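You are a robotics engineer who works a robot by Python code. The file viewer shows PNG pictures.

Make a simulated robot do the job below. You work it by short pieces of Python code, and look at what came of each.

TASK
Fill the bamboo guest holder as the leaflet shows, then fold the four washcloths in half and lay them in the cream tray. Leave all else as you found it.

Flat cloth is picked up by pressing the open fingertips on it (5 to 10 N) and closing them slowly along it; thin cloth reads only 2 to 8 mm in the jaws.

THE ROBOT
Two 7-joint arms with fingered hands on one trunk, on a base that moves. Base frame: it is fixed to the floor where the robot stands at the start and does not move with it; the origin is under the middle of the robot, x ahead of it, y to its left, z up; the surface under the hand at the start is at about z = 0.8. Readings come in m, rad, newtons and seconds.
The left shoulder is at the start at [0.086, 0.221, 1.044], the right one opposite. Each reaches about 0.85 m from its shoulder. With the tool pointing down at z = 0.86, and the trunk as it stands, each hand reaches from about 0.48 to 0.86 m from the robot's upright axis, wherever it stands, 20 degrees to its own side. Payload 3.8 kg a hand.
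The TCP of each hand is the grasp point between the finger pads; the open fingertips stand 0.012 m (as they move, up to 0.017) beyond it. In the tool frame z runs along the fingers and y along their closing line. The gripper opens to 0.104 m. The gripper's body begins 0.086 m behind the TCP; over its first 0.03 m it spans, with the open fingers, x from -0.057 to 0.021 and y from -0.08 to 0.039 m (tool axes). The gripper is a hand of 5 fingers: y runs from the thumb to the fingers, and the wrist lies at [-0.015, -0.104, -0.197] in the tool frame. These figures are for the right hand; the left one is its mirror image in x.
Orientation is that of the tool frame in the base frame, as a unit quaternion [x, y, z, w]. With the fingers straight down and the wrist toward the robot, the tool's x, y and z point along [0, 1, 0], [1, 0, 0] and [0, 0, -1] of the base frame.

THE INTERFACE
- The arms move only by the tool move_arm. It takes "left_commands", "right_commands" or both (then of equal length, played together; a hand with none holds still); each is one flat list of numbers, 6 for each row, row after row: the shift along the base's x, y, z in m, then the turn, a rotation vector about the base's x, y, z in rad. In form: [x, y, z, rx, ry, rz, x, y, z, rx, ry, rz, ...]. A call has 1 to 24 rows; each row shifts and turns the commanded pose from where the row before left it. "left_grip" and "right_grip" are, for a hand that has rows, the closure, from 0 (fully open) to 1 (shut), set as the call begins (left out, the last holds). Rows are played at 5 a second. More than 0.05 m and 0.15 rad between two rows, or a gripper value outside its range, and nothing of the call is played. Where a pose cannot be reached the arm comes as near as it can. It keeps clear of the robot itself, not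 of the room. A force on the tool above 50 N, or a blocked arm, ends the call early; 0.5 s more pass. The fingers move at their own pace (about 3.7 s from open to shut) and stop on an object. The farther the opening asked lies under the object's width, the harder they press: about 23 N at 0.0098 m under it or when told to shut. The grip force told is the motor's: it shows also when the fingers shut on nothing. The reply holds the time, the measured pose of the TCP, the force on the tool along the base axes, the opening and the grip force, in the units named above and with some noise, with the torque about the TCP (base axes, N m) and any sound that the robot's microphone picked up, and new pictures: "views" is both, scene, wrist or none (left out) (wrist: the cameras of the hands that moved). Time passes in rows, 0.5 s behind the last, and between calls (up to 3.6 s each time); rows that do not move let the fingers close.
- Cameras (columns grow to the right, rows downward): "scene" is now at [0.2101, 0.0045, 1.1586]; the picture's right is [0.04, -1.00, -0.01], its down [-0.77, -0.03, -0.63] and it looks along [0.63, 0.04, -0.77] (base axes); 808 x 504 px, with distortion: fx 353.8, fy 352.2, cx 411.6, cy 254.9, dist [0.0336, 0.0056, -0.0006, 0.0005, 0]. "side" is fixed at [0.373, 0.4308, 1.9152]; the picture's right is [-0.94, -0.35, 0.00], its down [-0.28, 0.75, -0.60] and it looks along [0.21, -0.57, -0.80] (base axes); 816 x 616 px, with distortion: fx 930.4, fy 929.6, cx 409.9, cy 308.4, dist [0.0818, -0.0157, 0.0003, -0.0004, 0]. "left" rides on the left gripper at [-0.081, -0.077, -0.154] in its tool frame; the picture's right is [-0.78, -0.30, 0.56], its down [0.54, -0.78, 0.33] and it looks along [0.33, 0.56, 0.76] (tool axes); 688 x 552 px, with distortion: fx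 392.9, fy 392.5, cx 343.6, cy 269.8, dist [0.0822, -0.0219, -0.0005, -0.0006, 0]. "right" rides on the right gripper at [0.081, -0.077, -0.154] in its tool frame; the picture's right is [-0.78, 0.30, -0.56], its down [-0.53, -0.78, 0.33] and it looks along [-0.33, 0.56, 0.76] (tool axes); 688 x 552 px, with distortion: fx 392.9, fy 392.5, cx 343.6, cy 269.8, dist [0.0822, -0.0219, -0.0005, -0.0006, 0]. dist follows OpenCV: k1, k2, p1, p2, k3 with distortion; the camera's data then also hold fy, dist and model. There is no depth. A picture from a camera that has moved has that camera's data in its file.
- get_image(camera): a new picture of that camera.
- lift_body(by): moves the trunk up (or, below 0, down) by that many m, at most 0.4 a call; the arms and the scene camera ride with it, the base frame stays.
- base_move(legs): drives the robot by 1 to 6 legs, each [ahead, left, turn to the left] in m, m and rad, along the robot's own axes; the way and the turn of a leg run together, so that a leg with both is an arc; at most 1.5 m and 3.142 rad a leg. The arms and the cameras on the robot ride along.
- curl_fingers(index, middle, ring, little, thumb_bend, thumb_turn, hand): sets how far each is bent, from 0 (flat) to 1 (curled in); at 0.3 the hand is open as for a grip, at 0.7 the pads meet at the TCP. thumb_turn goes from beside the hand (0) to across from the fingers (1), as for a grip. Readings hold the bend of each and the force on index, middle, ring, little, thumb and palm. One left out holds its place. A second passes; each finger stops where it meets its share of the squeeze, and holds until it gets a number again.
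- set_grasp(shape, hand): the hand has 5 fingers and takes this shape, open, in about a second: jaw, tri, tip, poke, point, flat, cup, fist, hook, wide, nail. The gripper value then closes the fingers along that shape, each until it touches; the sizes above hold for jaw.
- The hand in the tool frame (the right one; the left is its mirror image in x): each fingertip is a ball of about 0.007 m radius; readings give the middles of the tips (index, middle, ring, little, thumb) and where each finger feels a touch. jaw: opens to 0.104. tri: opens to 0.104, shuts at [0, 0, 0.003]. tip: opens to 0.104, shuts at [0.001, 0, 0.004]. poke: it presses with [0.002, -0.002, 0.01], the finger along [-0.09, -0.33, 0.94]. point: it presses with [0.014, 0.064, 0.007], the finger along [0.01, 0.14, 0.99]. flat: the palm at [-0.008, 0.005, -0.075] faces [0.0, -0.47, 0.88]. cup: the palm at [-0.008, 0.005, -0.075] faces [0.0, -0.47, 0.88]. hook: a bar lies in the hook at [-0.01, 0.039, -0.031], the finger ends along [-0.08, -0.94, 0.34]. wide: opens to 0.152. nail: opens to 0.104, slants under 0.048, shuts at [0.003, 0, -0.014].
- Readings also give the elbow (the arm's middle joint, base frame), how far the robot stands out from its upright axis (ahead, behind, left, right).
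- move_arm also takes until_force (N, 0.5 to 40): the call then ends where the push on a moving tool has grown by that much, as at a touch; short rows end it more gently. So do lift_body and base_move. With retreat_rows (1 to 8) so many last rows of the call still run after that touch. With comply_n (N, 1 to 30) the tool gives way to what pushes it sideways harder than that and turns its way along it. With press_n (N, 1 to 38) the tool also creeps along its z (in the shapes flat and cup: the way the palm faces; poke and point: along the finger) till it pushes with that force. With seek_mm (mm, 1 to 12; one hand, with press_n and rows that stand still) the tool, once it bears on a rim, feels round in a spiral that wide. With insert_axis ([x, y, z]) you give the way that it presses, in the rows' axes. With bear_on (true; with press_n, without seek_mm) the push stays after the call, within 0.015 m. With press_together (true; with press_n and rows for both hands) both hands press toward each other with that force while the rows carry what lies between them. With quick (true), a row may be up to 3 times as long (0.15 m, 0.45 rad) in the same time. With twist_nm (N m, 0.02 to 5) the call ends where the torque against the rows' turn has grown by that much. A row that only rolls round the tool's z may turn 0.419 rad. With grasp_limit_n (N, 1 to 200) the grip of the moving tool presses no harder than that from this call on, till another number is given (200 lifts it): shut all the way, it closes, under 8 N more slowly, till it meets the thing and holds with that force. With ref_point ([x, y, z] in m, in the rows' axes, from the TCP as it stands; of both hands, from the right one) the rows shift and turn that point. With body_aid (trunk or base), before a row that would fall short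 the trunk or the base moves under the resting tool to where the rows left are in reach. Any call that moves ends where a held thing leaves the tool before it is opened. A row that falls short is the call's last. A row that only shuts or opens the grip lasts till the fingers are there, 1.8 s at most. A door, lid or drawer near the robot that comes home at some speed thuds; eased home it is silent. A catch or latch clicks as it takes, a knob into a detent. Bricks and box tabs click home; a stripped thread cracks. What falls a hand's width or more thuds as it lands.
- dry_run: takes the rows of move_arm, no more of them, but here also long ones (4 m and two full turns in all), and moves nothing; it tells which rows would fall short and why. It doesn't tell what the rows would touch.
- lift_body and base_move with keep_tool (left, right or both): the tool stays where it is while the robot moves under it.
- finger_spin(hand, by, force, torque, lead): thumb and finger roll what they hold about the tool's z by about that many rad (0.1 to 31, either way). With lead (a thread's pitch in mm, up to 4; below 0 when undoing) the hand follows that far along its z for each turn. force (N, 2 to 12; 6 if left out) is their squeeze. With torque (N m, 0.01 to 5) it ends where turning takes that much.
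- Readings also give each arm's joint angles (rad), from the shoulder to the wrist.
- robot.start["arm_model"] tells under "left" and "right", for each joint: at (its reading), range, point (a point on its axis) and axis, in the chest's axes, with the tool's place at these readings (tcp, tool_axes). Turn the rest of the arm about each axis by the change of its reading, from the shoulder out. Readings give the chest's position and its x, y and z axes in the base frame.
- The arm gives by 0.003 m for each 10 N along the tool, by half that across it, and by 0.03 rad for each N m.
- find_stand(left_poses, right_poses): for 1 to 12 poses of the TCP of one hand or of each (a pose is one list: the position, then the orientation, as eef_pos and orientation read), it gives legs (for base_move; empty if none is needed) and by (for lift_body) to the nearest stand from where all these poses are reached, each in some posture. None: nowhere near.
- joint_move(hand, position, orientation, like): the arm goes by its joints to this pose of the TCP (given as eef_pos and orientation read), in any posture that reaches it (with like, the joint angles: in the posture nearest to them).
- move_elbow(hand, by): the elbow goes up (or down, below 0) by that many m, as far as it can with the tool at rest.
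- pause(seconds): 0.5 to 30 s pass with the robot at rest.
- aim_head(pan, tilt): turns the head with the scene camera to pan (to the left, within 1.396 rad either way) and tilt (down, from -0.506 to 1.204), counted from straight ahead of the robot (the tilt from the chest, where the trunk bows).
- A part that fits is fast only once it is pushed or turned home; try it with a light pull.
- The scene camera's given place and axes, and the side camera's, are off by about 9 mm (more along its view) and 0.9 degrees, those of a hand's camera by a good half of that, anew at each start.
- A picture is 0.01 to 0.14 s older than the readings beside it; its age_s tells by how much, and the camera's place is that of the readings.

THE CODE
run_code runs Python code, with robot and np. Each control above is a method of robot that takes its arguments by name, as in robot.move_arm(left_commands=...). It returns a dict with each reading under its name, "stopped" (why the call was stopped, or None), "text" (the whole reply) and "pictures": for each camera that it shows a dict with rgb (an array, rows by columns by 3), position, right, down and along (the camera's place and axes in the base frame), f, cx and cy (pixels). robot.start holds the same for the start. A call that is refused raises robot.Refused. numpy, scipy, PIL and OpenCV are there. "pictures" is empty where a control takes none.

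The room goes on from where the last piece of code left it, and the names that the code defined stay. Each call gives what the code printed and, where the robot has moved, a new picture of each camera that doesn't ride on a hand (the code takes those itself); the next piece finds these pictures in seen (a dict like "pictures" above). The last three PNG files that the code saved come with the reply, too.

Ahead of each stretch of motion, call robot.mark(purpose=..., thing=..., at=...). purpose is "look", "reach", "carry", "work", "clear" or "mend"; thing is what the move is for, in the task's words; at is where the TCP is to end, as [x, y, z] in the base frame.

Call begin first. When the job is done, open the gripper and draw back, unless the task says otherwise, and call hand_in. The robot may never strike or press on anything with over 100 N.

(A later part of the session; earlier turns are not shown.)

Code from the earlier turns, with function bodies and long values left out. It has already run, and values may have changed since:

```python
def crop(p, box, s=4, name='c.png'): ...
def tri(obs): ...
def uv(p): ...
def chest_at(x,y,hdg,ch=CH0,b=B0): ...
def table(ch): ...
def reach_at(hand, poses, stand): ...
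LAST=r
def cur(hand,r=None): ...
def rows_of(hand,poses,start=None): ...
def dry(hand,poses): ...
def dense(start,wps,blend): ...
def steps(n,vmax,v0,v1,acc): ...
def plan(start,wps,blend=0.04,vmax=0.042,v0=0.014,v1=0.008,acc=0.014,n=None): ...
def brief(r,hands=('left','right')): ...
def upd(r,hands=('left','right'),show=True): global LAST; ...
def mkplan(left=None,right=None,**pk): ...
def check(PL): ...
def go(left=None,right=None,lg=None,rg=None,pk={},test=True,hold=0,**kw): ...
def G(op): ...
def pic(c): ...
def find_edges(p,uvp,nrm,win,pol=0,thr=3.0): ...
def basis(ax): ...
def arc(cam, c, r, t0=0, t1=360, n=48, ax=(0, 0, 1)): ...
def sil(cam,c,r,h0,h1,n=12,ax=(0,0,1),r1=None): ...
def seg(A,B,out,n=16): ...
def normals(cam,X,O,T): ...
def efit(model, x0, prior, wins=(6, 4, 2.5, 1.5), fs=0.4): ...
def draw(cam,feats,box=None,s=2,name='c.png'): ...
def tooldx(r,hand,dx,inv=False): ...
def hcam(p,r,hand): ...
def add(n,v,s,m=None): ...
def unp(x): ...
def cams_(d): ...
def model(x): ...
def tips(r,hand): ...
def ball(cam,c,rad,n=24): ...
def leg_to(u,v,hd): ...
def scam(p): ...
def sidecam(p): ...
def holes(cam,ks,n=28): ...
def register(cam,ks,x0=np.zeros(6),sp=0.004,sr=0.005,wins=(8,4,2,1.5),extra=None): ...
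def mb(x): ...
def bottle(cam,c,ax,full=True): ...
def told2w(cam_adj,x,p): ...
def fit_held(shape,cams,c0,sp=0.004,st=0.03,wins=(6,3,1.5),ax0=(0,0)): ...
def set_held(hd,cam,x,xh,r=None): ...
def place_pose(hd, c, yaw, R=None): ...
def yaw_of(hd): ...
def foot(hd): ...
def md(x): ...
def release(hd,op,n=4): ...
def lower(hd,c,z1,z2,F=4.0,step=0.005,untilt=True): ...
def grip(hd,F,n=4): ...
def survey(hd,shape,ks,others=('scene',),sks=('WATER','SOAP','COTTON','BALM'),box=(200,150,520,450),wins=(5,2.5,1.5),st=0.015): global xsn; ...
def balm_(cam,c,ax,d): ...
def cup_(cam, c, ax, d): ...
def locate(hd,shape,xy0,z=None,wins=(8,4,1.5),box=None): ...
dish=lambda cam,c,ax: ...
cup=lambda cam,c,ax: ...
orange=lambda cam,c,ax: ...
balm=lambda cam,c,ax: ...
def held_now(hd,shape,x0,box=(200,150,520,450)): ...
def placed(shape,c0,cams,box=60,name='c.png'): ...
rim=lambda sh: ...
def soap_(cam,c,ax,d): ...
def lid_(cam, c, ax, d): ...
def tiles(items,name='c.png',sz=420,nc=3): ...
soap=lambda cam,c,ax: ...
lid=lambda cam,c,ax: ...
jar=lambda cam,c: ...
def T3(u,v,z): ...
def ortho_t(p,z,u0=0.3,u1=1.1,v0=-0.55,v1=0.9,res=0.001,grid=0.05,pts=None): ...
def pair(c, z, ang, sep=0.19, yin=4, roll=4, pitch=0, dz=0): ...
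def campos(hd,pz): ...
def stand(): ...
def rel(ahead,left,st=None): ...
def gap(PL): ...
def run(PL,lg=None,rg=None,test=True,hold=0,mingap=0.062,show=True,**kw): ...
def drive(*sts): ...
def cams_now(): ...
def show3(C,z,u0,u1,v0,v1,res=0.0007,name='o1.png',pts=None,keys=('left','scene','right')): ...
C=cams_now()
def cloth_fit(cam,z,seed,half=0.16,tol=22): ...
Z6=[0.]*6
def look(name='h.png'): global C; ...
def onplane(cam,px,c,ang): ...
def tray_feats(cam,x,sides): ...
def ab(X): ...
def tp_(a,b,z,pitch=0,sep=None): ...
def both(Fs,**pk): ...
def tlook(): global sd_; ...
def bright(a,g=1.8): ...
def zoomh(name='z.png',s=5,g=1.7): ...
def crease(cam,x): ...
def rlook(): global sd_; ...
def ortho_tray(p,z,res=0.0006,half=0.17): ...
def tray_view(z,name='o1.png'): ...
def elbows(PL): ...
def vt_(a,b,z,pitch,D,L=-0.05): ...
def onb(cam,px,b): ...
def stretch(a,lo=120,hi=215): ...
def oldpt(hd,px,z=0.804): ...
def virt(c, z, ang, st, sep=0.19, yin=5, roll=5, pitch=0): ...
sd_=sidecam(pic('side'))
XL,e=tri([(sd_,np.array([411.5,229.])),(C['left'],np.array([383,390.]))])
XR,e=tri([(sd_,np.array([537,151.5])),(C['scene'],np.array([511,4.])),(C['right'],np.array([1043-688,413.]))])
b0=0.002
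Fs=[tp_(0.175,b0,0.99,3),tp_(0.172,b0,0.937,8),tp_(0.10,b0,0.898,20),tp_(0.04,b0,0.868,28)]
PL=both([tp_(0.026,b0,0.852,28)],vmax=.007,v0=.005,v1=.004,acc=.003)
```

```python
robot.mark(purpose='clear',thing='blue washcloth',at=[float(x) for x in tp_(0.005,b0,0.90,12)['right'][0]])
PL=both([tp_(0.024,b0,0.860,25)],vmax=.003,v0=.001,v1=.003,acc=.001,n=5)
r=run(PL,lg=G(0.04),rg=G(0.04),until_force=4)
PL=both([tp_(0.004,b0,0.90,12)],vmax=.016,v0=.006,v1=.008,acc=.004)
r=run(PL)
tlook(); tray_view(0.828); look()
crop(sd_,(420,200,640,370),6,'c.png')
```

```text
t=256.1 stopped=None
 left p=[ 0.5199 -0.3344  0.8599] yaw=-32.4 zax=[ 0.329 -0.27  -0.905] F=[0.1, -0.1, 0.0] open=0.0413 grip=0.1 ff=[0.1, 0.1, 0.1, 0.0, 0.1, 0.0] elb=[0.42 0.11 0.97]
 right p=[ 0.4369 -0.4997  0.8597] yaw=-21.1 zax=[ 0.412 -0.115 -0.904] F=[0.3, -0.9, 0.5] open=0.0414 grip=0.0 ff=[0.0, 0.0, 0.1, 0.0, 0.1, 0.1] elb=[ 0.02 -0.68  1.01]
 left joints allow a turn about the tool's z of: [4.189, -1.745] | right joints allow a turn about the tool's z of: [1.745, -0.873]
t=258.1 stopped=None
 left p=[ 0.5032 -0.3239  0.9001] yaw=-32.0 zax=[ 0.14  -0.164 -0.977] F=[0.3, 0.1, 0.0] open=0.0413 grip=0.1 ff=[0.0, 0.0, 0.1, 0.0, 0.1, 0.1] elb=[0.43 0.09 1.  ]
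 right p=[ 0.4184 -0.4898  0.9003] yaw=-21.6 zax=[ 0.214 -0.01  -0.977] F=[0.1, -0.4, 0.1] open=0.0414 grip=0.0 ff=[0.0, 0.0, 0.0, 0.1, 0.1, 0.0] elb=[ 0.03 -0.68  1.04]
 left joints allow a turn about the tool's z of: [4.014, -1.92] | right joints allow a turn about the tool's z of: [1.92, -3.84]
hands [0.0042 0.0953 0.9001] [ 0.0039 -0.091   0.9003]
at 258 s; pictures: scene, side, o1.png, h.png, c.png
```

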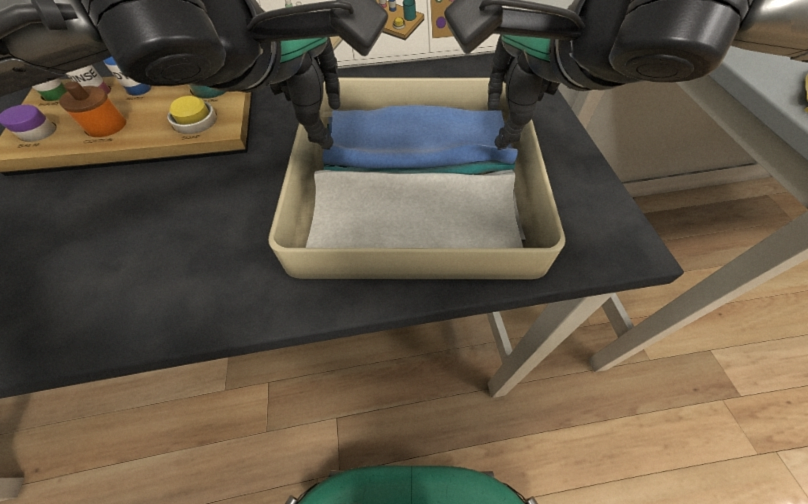

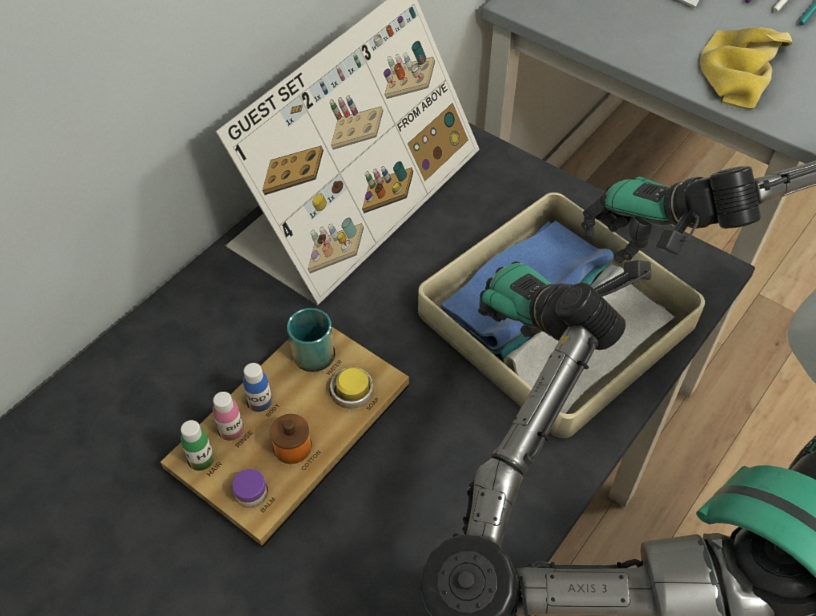

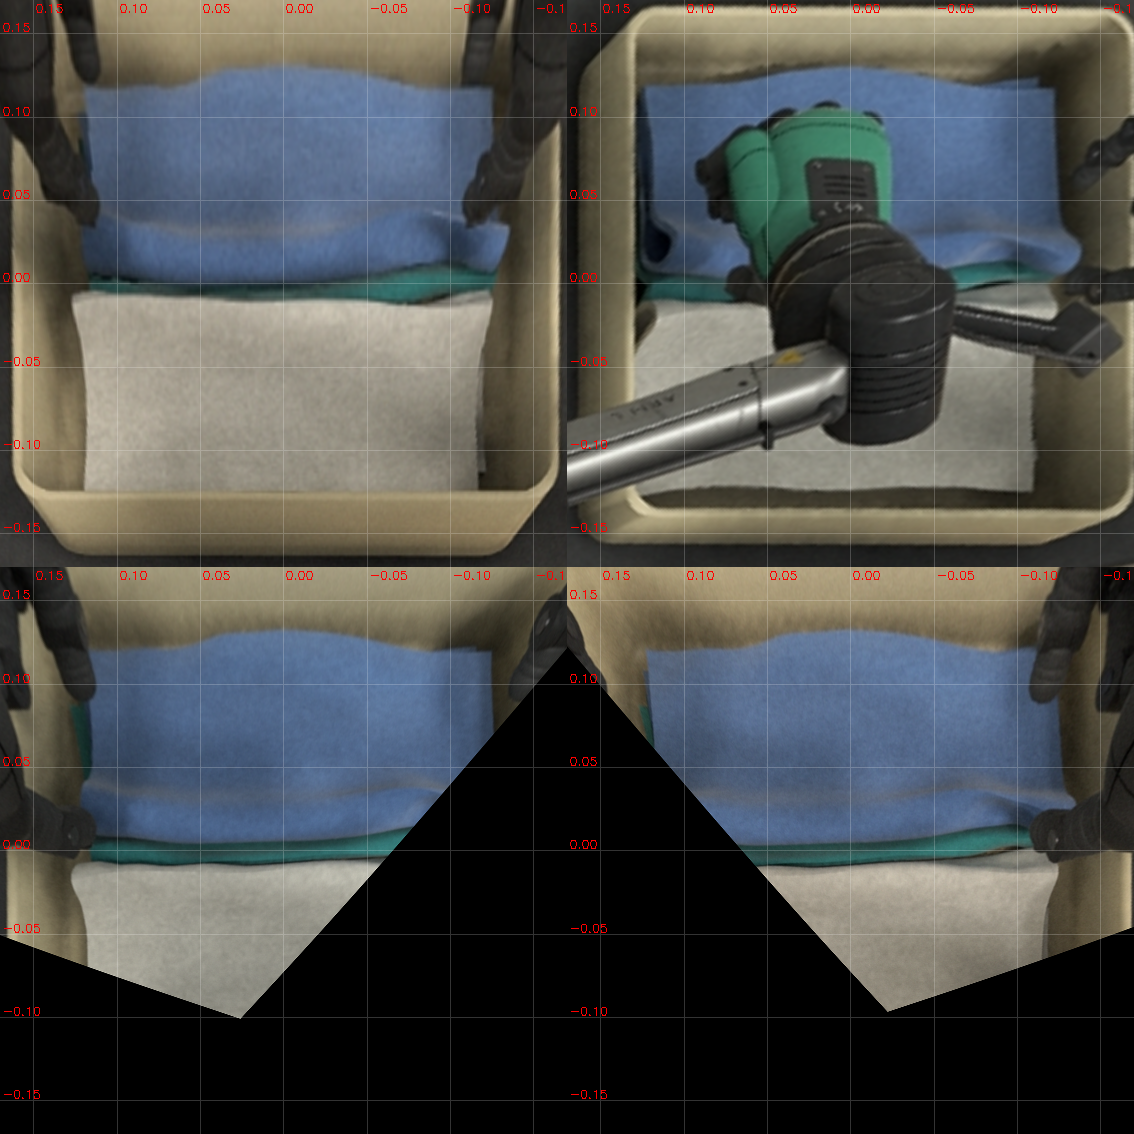

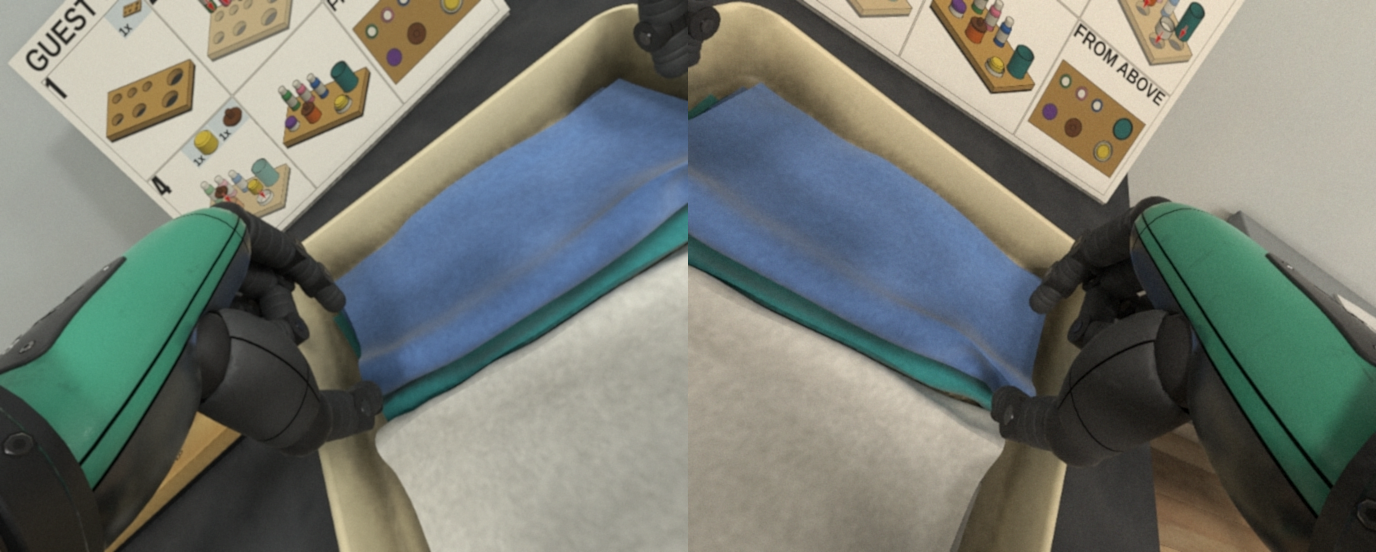

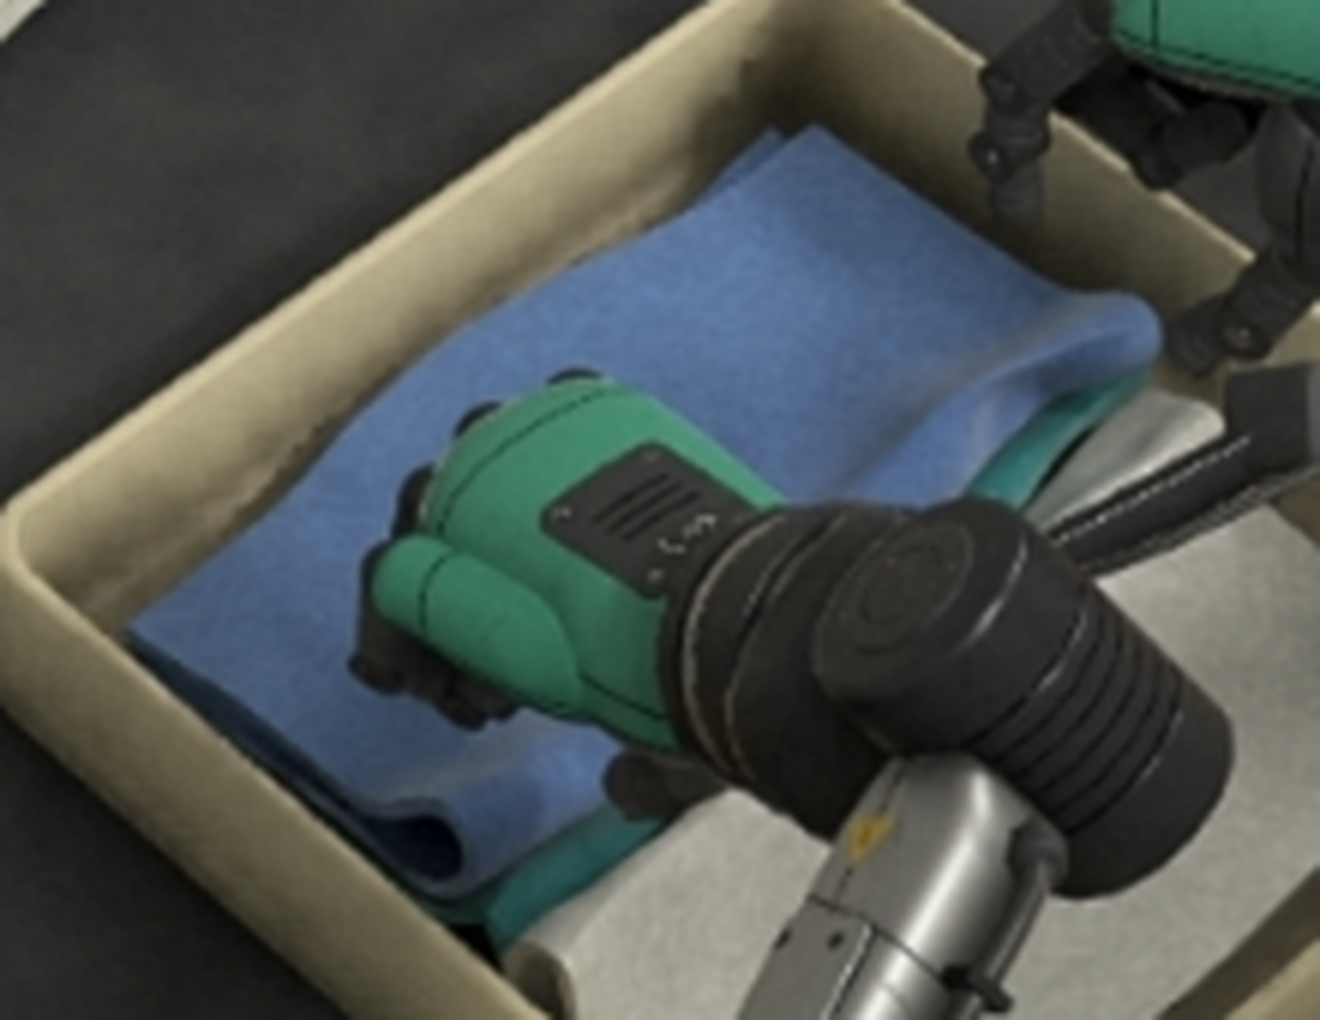

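```python
SEP=0.19
def back(P,st):
    s0=stand(); a=np.radians(s0[2]); d=P[:,:2]-s0[:2]; ah=d@[np.cos(a),np.sin(a)]; lf=d@[-np.sin(a),np.cos(a)]
    return np.array([rel(x,y,np.array(st,float)) for x,y in zip(ah,lf)])
RED=[0.817,0.69]
for SR in ([0.14,0.44,12],[0.15,0.45,15],[0.13,0.46,10],[0.15,0.42,10],[0.14,0.46,18]):
    Fs=[virt([0.74,0.66],0.965,3,SR),virt(RED,0.93,-2.5,SR),virt(RED,0.81,-2.5,SR),virt(RED,0.98,-2.5,SR)]
    PL=both(Fs,blend=0.01,vmax=0.03); E=elbows(PL); k=len(E['left'])//3
    print(SR,round(gap(PL),3),check(PL)[:200],'Lelb v',back(E['left'],SR)[k:,1].max().round(3),'Relb',back(E['right'],SR)[k:].max(0),E['right'][:,2].min().round(3),E['left'][:,3].max().round(4),E['right'][:,3].max().round(4))
```

```text
[0.14, 0.44, 12] 0.065 every row is in reach Lelb v 0.895 Relb [0.5664 0.2768] 1.02 0.0001 0.0002
[0.15, 0.45, 15] 0.064 every row is in reach Lelb v 0.907 Relb [0.5876 0.2667] 1.017 0.0001 0.0001
[0.13, 0.46, 10] 0.065 every row is in reach Lelb v 0.907 Relb [0.5498 0.286 ] 1.02 0.0001 0.0002
[0.15, 0.42, 10] 0.066 every row is in reach Lelb v 0.892 Relb [0.5682 0.277 ] 1.018 0.0001 0.0001
[0.14, 0.46, 18] 0.063 every row is in reach Lelb v 0.894 Relb [0.5869 0.2673] 1.02 0.0001 0.0001
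at 258 s; pictures: scene, side
```

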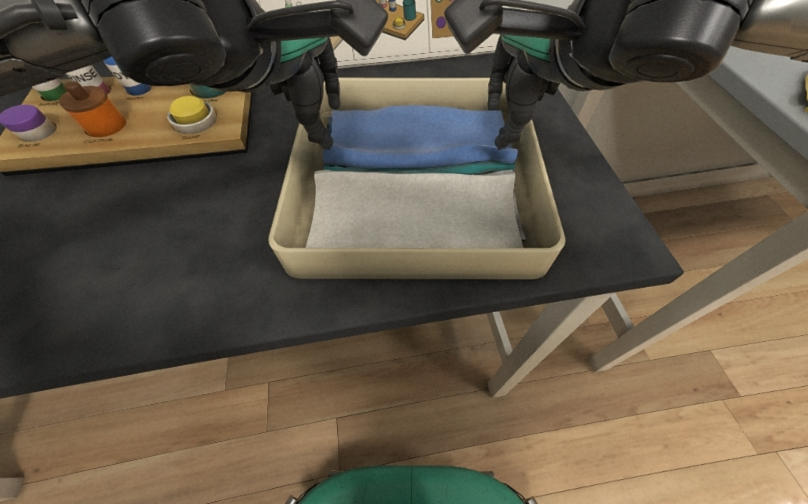

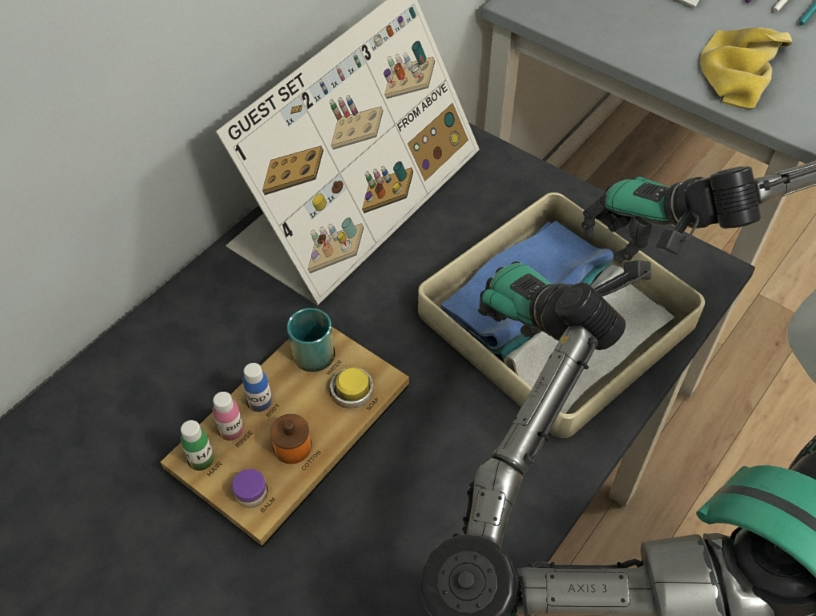

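```python
SR=[0.14,0.44,12]
robot.mark(purpose='reach',thing='red washcloth',at=[float(x) for x in T3(0.813,0.595,0.83)])
PL=both([tp_(0.012,0.008,0.935,7),virt([0.765,0.665],0.965,0,SR)],blend=0.03,vmax=0.034,v0=0.012,v1=0.008,acc=0.008)
E=elbows(PL); print(back(E['left'],SR)[-1],back(E['right'],SR)[-1],gap(PL),len(PL['left']))
assert back(E['left'],SR)[-1][1]<0.92
r=run(PL,lg=G(0.062),rg=G(0.062))
print('L elbow',back(uv(r['left_elbow'])[None],SR))
assert back(uv(r['left_elbow'])[None],SR)[0][1]<0.925
r=drive(SR)
look(); sd_=sidecam(pic('side')); print(uv(r['left_elbow']))
show3(C,0.808,0.62,1.02,0.48,0.9,0.0007)
for k in ('scene','left','right'):
    try: print(k,cloth_fit(C[k],0.808,(0.826,0.69),0.145))
    except Exception as e: print(k,e)
```

```text
[0.3737 0.8927] [0.5645 0.2247] 0.0666074013401489 10
t=260.6 stopped=None
 left p=[ 0.6637 -0.3019  0.9648] yaw=-44.3 zax=[-0.062 -0.063 -0.996] F=[0.1, -0.3, -0.1] open=0.0594 grip=0.0 ff=[0.0, 0.0, 0.0, 0.0, 0.0, 0.0] elb=[0.44 0.05 1.03]
 right p=[ 0.5426 -0.4494  0.9649] yaw=-34.4 zax=[ 0.047  0.07  -0.996] F=[0.0, 0.2, 0.3] open=0.0595 grip=0.0 ff=[0.0, 0.0, 0.0, 0.0, 0.1, 0.0] elb=[ 0.17 -0.59  1.08]
 left joints allow a turn about the tool's z of: [1.222, -1.92] | right joints allow a turn about the tool's z of: [1.222, -2.094]
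L elbow [[0.3734 0.8924]]
t=264.6 stopped=None
 left p=[0.9489 0.5085 0.965 ] yaw=-21.9 zax=[-0.032 -0.084 -0.996] F=[0.3, 0.1, 0.1] open=0.0594 grip=0.0 ff=[0.1, 0.1, 0.0, 0.1, 0.0, 0.0] elb=[0.61 0.75 1.03]
 right p=[0.8937 0.3267 0.9651] yaw=-12.1 zax=[ 0.017  0.083 -0.996] F=[-0.1, 0.0, 0.1] open=0.0595 grip=0.0 ff=[0.1, 0.0, 0.0, 0.1, 0.1, 0.0] elb=[0.6  0.06 1.08]
stand [ 0.1422  0.4392 11.7872] [0.73, 0.39, 0.48, 0.37]
[0.3732 0.8938]
scene (array([0.822 , 0.6896]), np.float64(-3.2858879494194317), array([[0.688, 0.577],
       [0.699, 0.819],
       [0.948, 0.807],
       [0.939, 0.567]]), np.float64(0.061907000000000004))
left (array([0.8298, 0.6923]), np.float64(-3.6786464573052515), array([[0.709, 0.613],
       [0.706, 0.823],
       [0.953, 0.798],
       [0.943, 0.568]]), np.float64(0.05821200000000001))
right (array([0.8381, 0.6807]), np.float64(-2.982623977755756), array([[0.695, 0.58 ],
       [0.707, 0.706],
       [0.951, 0.814],
       [0.942, 0.57 ]]), np.float64(0.053098))
at 265 s; pictures: scene, side, h.png, o1.png
```

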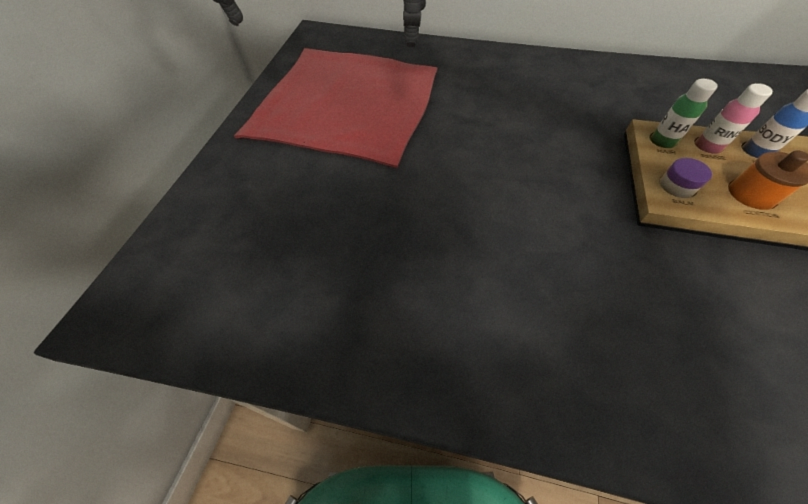

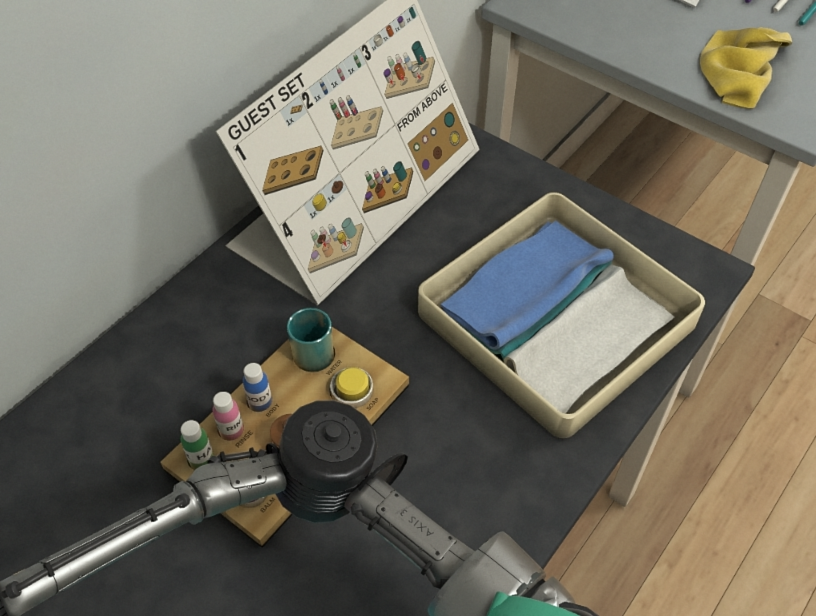

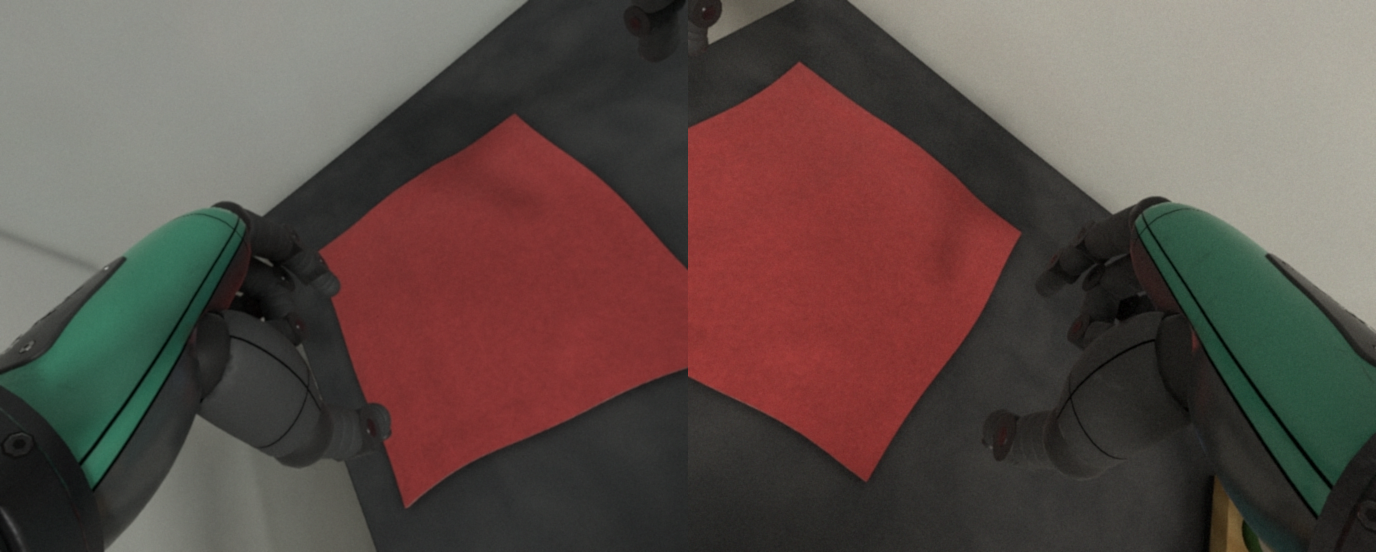

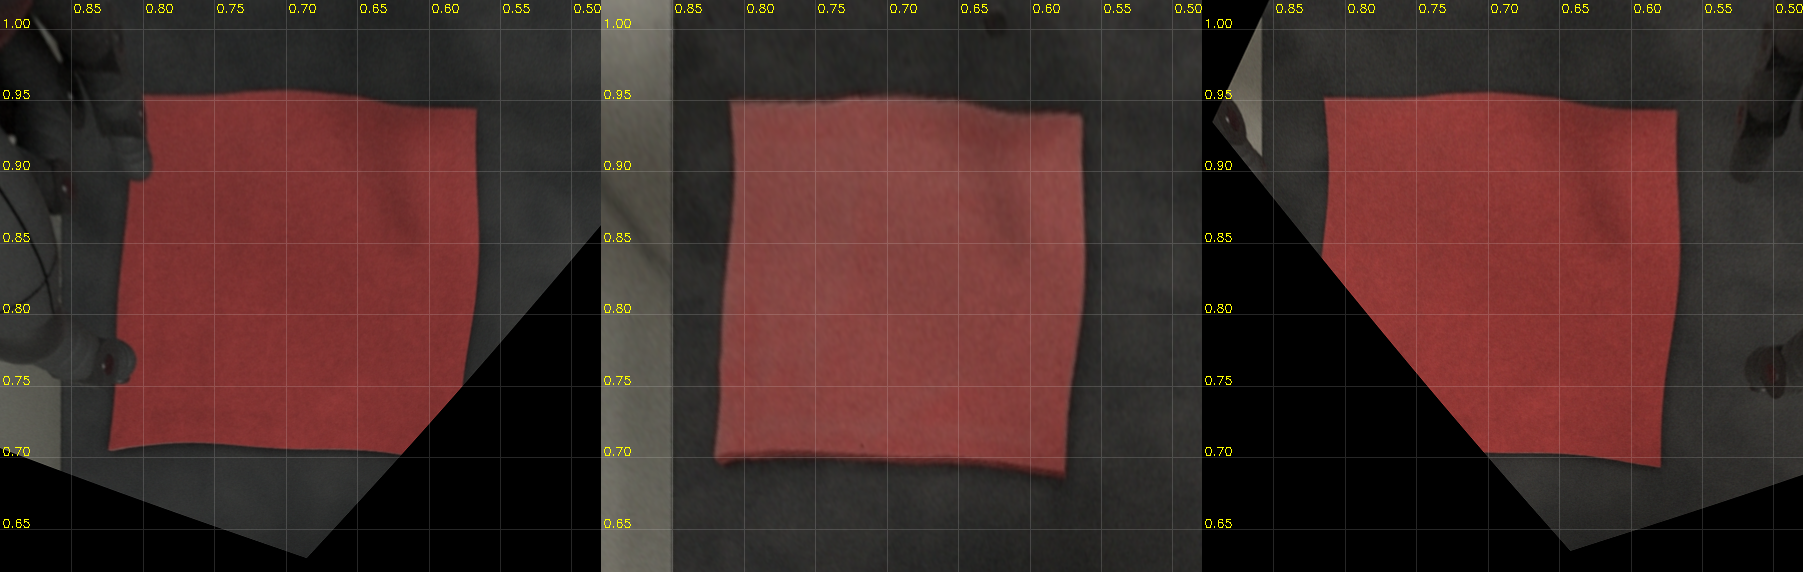

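```python
RED=[0.8165,0.692]; SEP=0.192
robot.mark(purpose='reach',thing='red washcloth',at=[float(x) for x in pair(RED,0.82,-3,SEP,5,5,0)['right'][0]])
PL=both([pair(RED,0.90,-3,SEP,5,5,0),pair(RED,0.829,-3,SEP,5,5,0)],blend=0.03,vmax=0.03,v0=0.012,v1=0.005,acc=0.007)
E=elbows(PL); print(E['left'][:,1].max(),E['right'][-1])
assert E['left'][:,1].max()<0.92
r=run(PL)
look(); print(uv(cur('left')[0]),uv(cur('right')[0]))
show3(C,0.808,0.66,0.99,0.52,0.87,0.0006,pts=[uv(x) for hd in ('left','right') for x in tips(LAST,hd)[[0,4]]])
```

```text
0.8908480660684482 [0.5617 0.2654 1.0232 0.    ]
t=267.6 stopped=None
 left p=[1.0126 0.5203 0.8289] yaw=-24.6 zax=[-0.039 -0.08  -0.996] F=[0.2, 0.0, 0.2] open=0.0594 grip=0.0 ff=[0.0, 0.0, 0.0, 0.0, 0.0, 0.0] elb=[0.63 0.71 0.98]
 right p=[0.9479 0.3398 0.8295] yaw=-14.5 zax=[ 0.02   0.081 -0.996] F=[-0.1, 0.1, 0.1] open=0.0595 grip=0.1 ff=[0.1, 0.0, 0.0, 0.1, 0.1, 0.0] elb=[0.61 0.09 1.02]
 left joints allow a turn about the tool's z of: [0.524, -1.571] | right joints allow a turn about the tool's z of: [0.873, -1.571]
[0.8218 0.7879] [0.8113 0.5964]
at 268 s; pictures: scene, side, h.png, o1.png
```

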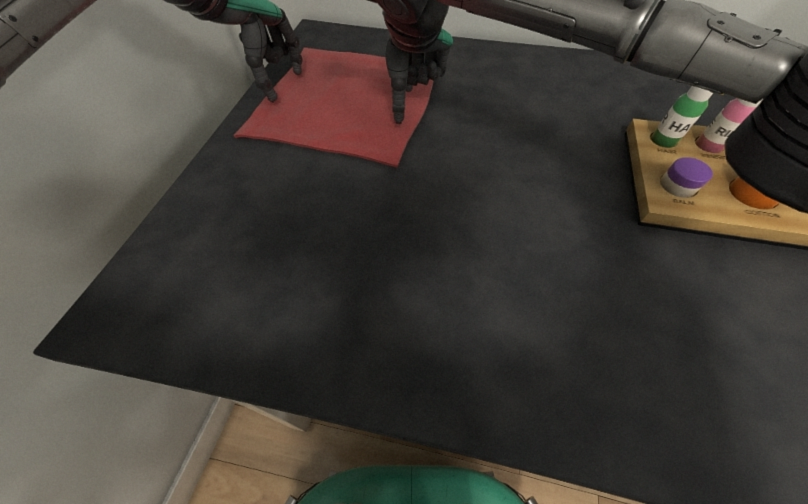

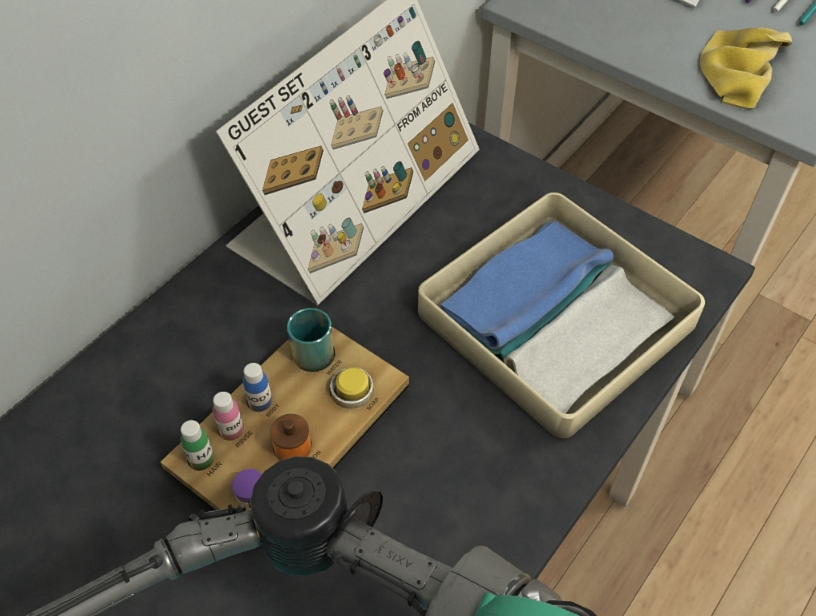

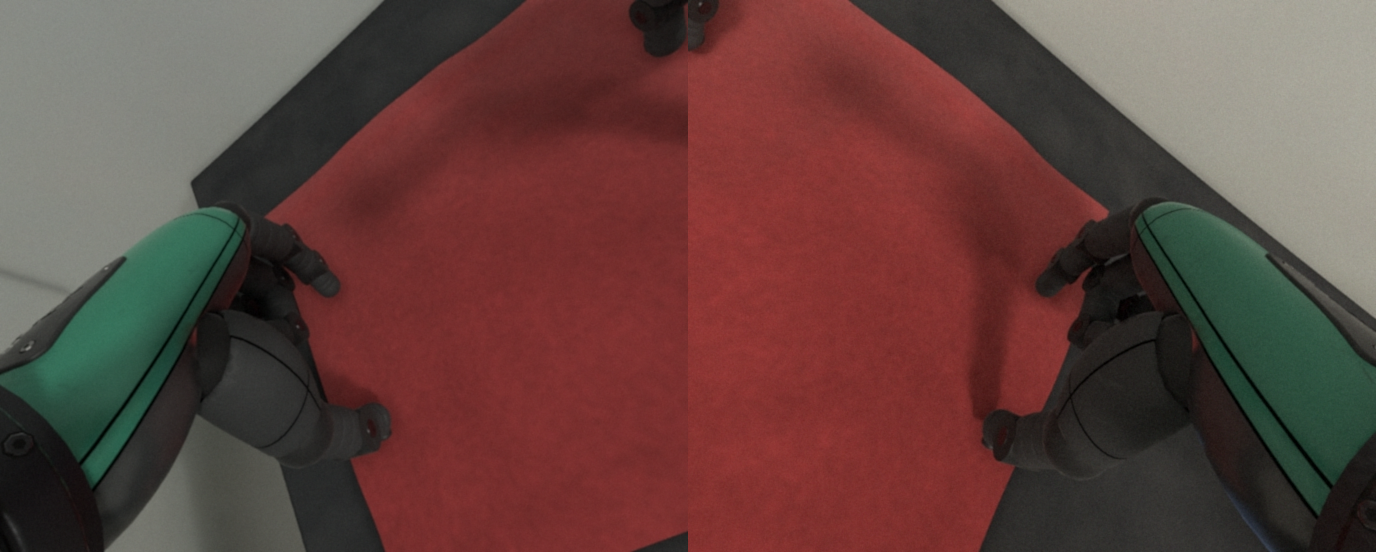

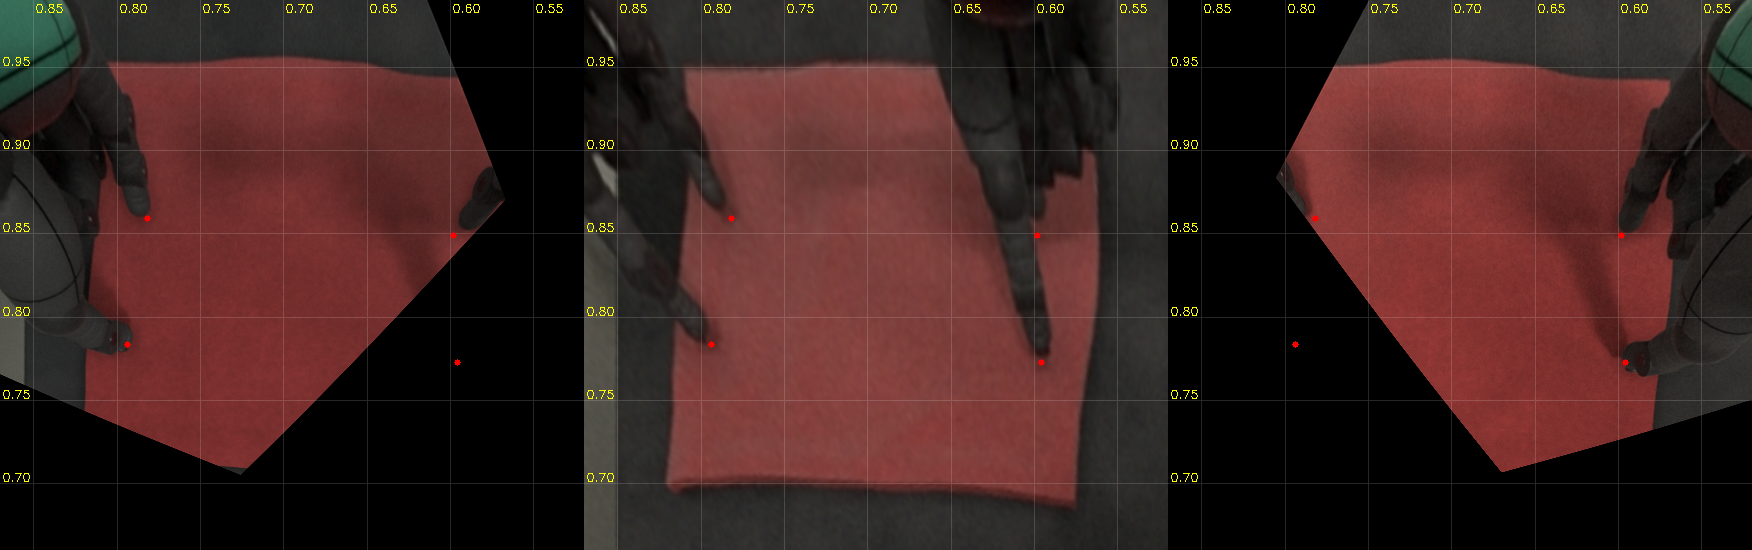

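```python
r=upd(robot.move_arm(left_commands=Z6*6,right_commands=Z6*6,press_n=7.0))
ok=r['stopped'] is None and min(r['left_contact_force'][2],r['right_contact_force'][2])>4.5 and max(cur('left')[0][2],cur('right')[0][2])<0.825
print(ok)
if ok:
    robot.mark(purpose='work',thing='red washcloth',at=[float(x) for x in cur('right')[0]])
    r=upd(robot.move_arm(left_commands=Z6*14,right_commands=Z6*14,left_grip=1,right_grip=1,press_n=7.0))
    print(r['left_fingertips'],r['right_fingertips'])
look(); print(uv(cur('left')[0]),uv(cur('right')[0]))
```

```text
t=269.3 stopped=None
 left p=[1.0115 0.5196 0.8173] yaw=-24.6 zax=[-0.035 -0.082 -0.996] F=[0.8, 0.7, 5.8] open=0.0606 grip=0.0 ff=[0.0, 0.0, 0.1, 0.1, 0.0, 0.0] elb=[0.62 0.71 0.98]
 right p=[0.9482 0.3403 0.8169] yaw=-14.5 zax=[ 0.023  0.081 -0.996] F=[0.2, -0.6, 5.6] open=0.0595 grip=0.1 ff=[0.0, 0.1, 0.1, 0.0, 0.1, 0.1] elb=[0.61 0.1  1.01]
 left joints allow a turn about the tool's z of: [0.524, -1.571] | right joints allow a turn about the tool's z of: [0.873, -1.571]
True
t=273.4 stopped=None
 left p=[1.0107 0.5183 0.818 ] yaw=-24.6 zax=[-0.032 -0.083 -0.996] F=[-0.7, -0.5, 7.5] open=0.0065 grip=23.0 ff=[0.0, 0.1, 0.1, 0.0, 0.0, 0.1] elb=[0.63 0.71 0.98]
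 right p=[0.9481 0.3425 0.8173] yaw=-14.4 zax=[ 0.028  0.085 -0.996] F=[0.4, 1.6, 7.7] open=0.0079 grip=22.7 ff=[0.0, 0.0, 0.1, 0.0, 0.0, 0.0] elb=[0.61 0.1  1.02]
 left joints allow a turn about the tool's z of: [0.524, -1.571] | right joints allow a turn about the tool's z of: [0.873, -1.571]
[[-0.0024, 0.0046, 0.004], [0.0084, -0.0017, -0.0587], [0.0251, -0.0047, -0.0653], [0.0366, -0.0047, -0.0697], [-0.0006, -0.0125, 0.0032]] [[0.0018, 0.0047, 0.0022], [-0.0078, -0.0027, -0.0586], [-0.0249, -0.0035, -0.0657], [-0.0369, -0.0065, -0.0709], [0.0016, -0.0118, 0.0023]]
[0.8205 0.7854] [0.8107 0.5991]
at 273 s; pictures: scene, side, h.png
```

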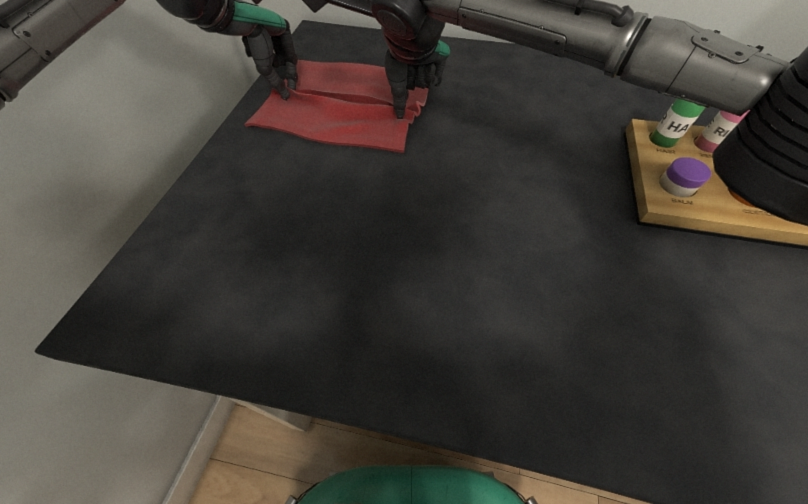

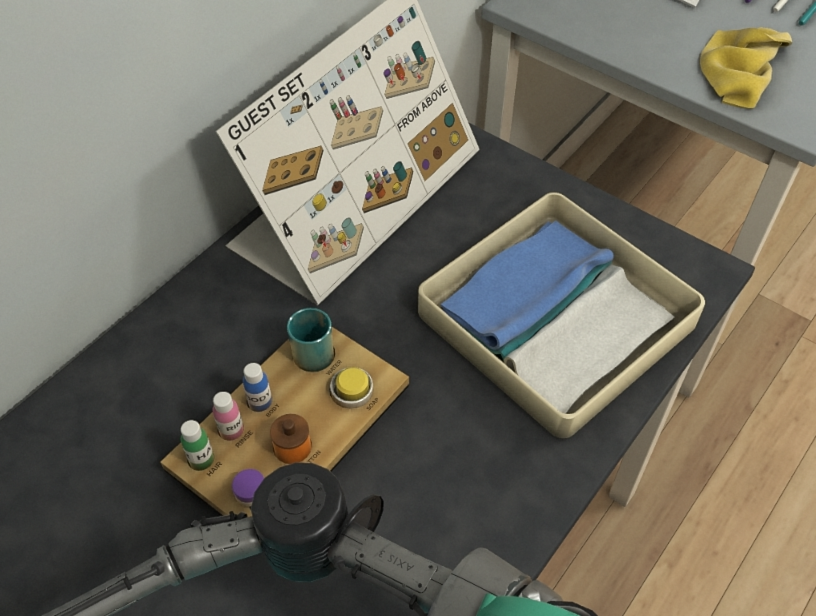

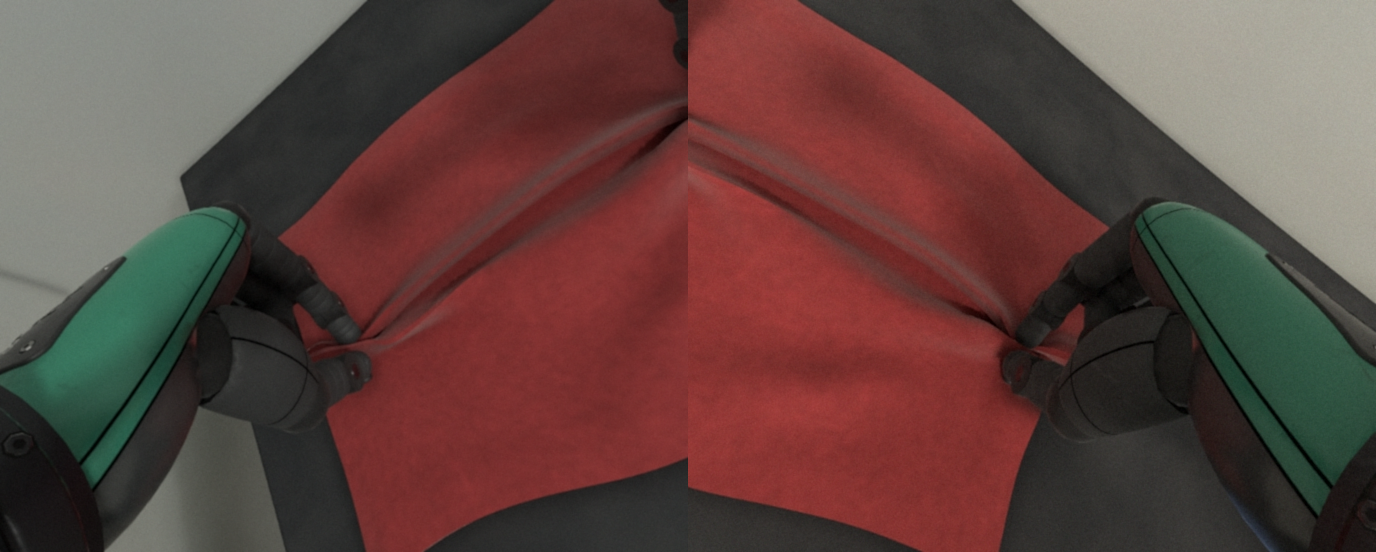

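```python
SEP=0.187
robot.mark(purpose='work',thing='red washcloth',at=[float(x) for x in pair([0.8156,0.692],0.875,-3,SEP,5,5,0)['right'][0]])
PL=both([pair([0.8156,0.692],0.875,-3,SEP,5,5,0)],vmax=0.014,v0=0.006,v1=0.008,acc=0.004)
r=run(PL)
look(); print(uv(cur('left')[0]),uv(cur('right')[0]))
show3(C,0.807,0.68,0.98,0.52,0.88,0.0006)
```

```text
t=275.6 stopped=None
 left p=[1.0118 0.5187 0.8696] yaw=-24.6 zax=[-0.036 -0.08  -0.996] F=[0.4, -0.2, 0.1] open=0.0056 grip=23.2 ff=[0.0, 0.0, 0.0, 0.0, 0.0, 0.0] elb=[0.63 0.71 1.  ]
 right p=[0.9483 0.3412 0.8696] yaw=-14.5 zax=[ 0.022  0.08  -0.997] F=[0.1, 0.3, -0.1] open=0.0075 grip=22.9 ff=[0.1, 0.0, 0.0, 0.0, 0.1, 0.0] elb=[0.62 0.1  1.04]
 left joints allow a turn about the tool's z of: [0.524, -1.571] | right joints allow a turn about the tool's z of: [0.873, -1.571]
[0.8214 0.7861] [0.8113 0.5979]
at 276 s; pictures: scene, side, h.png, o1.png
```

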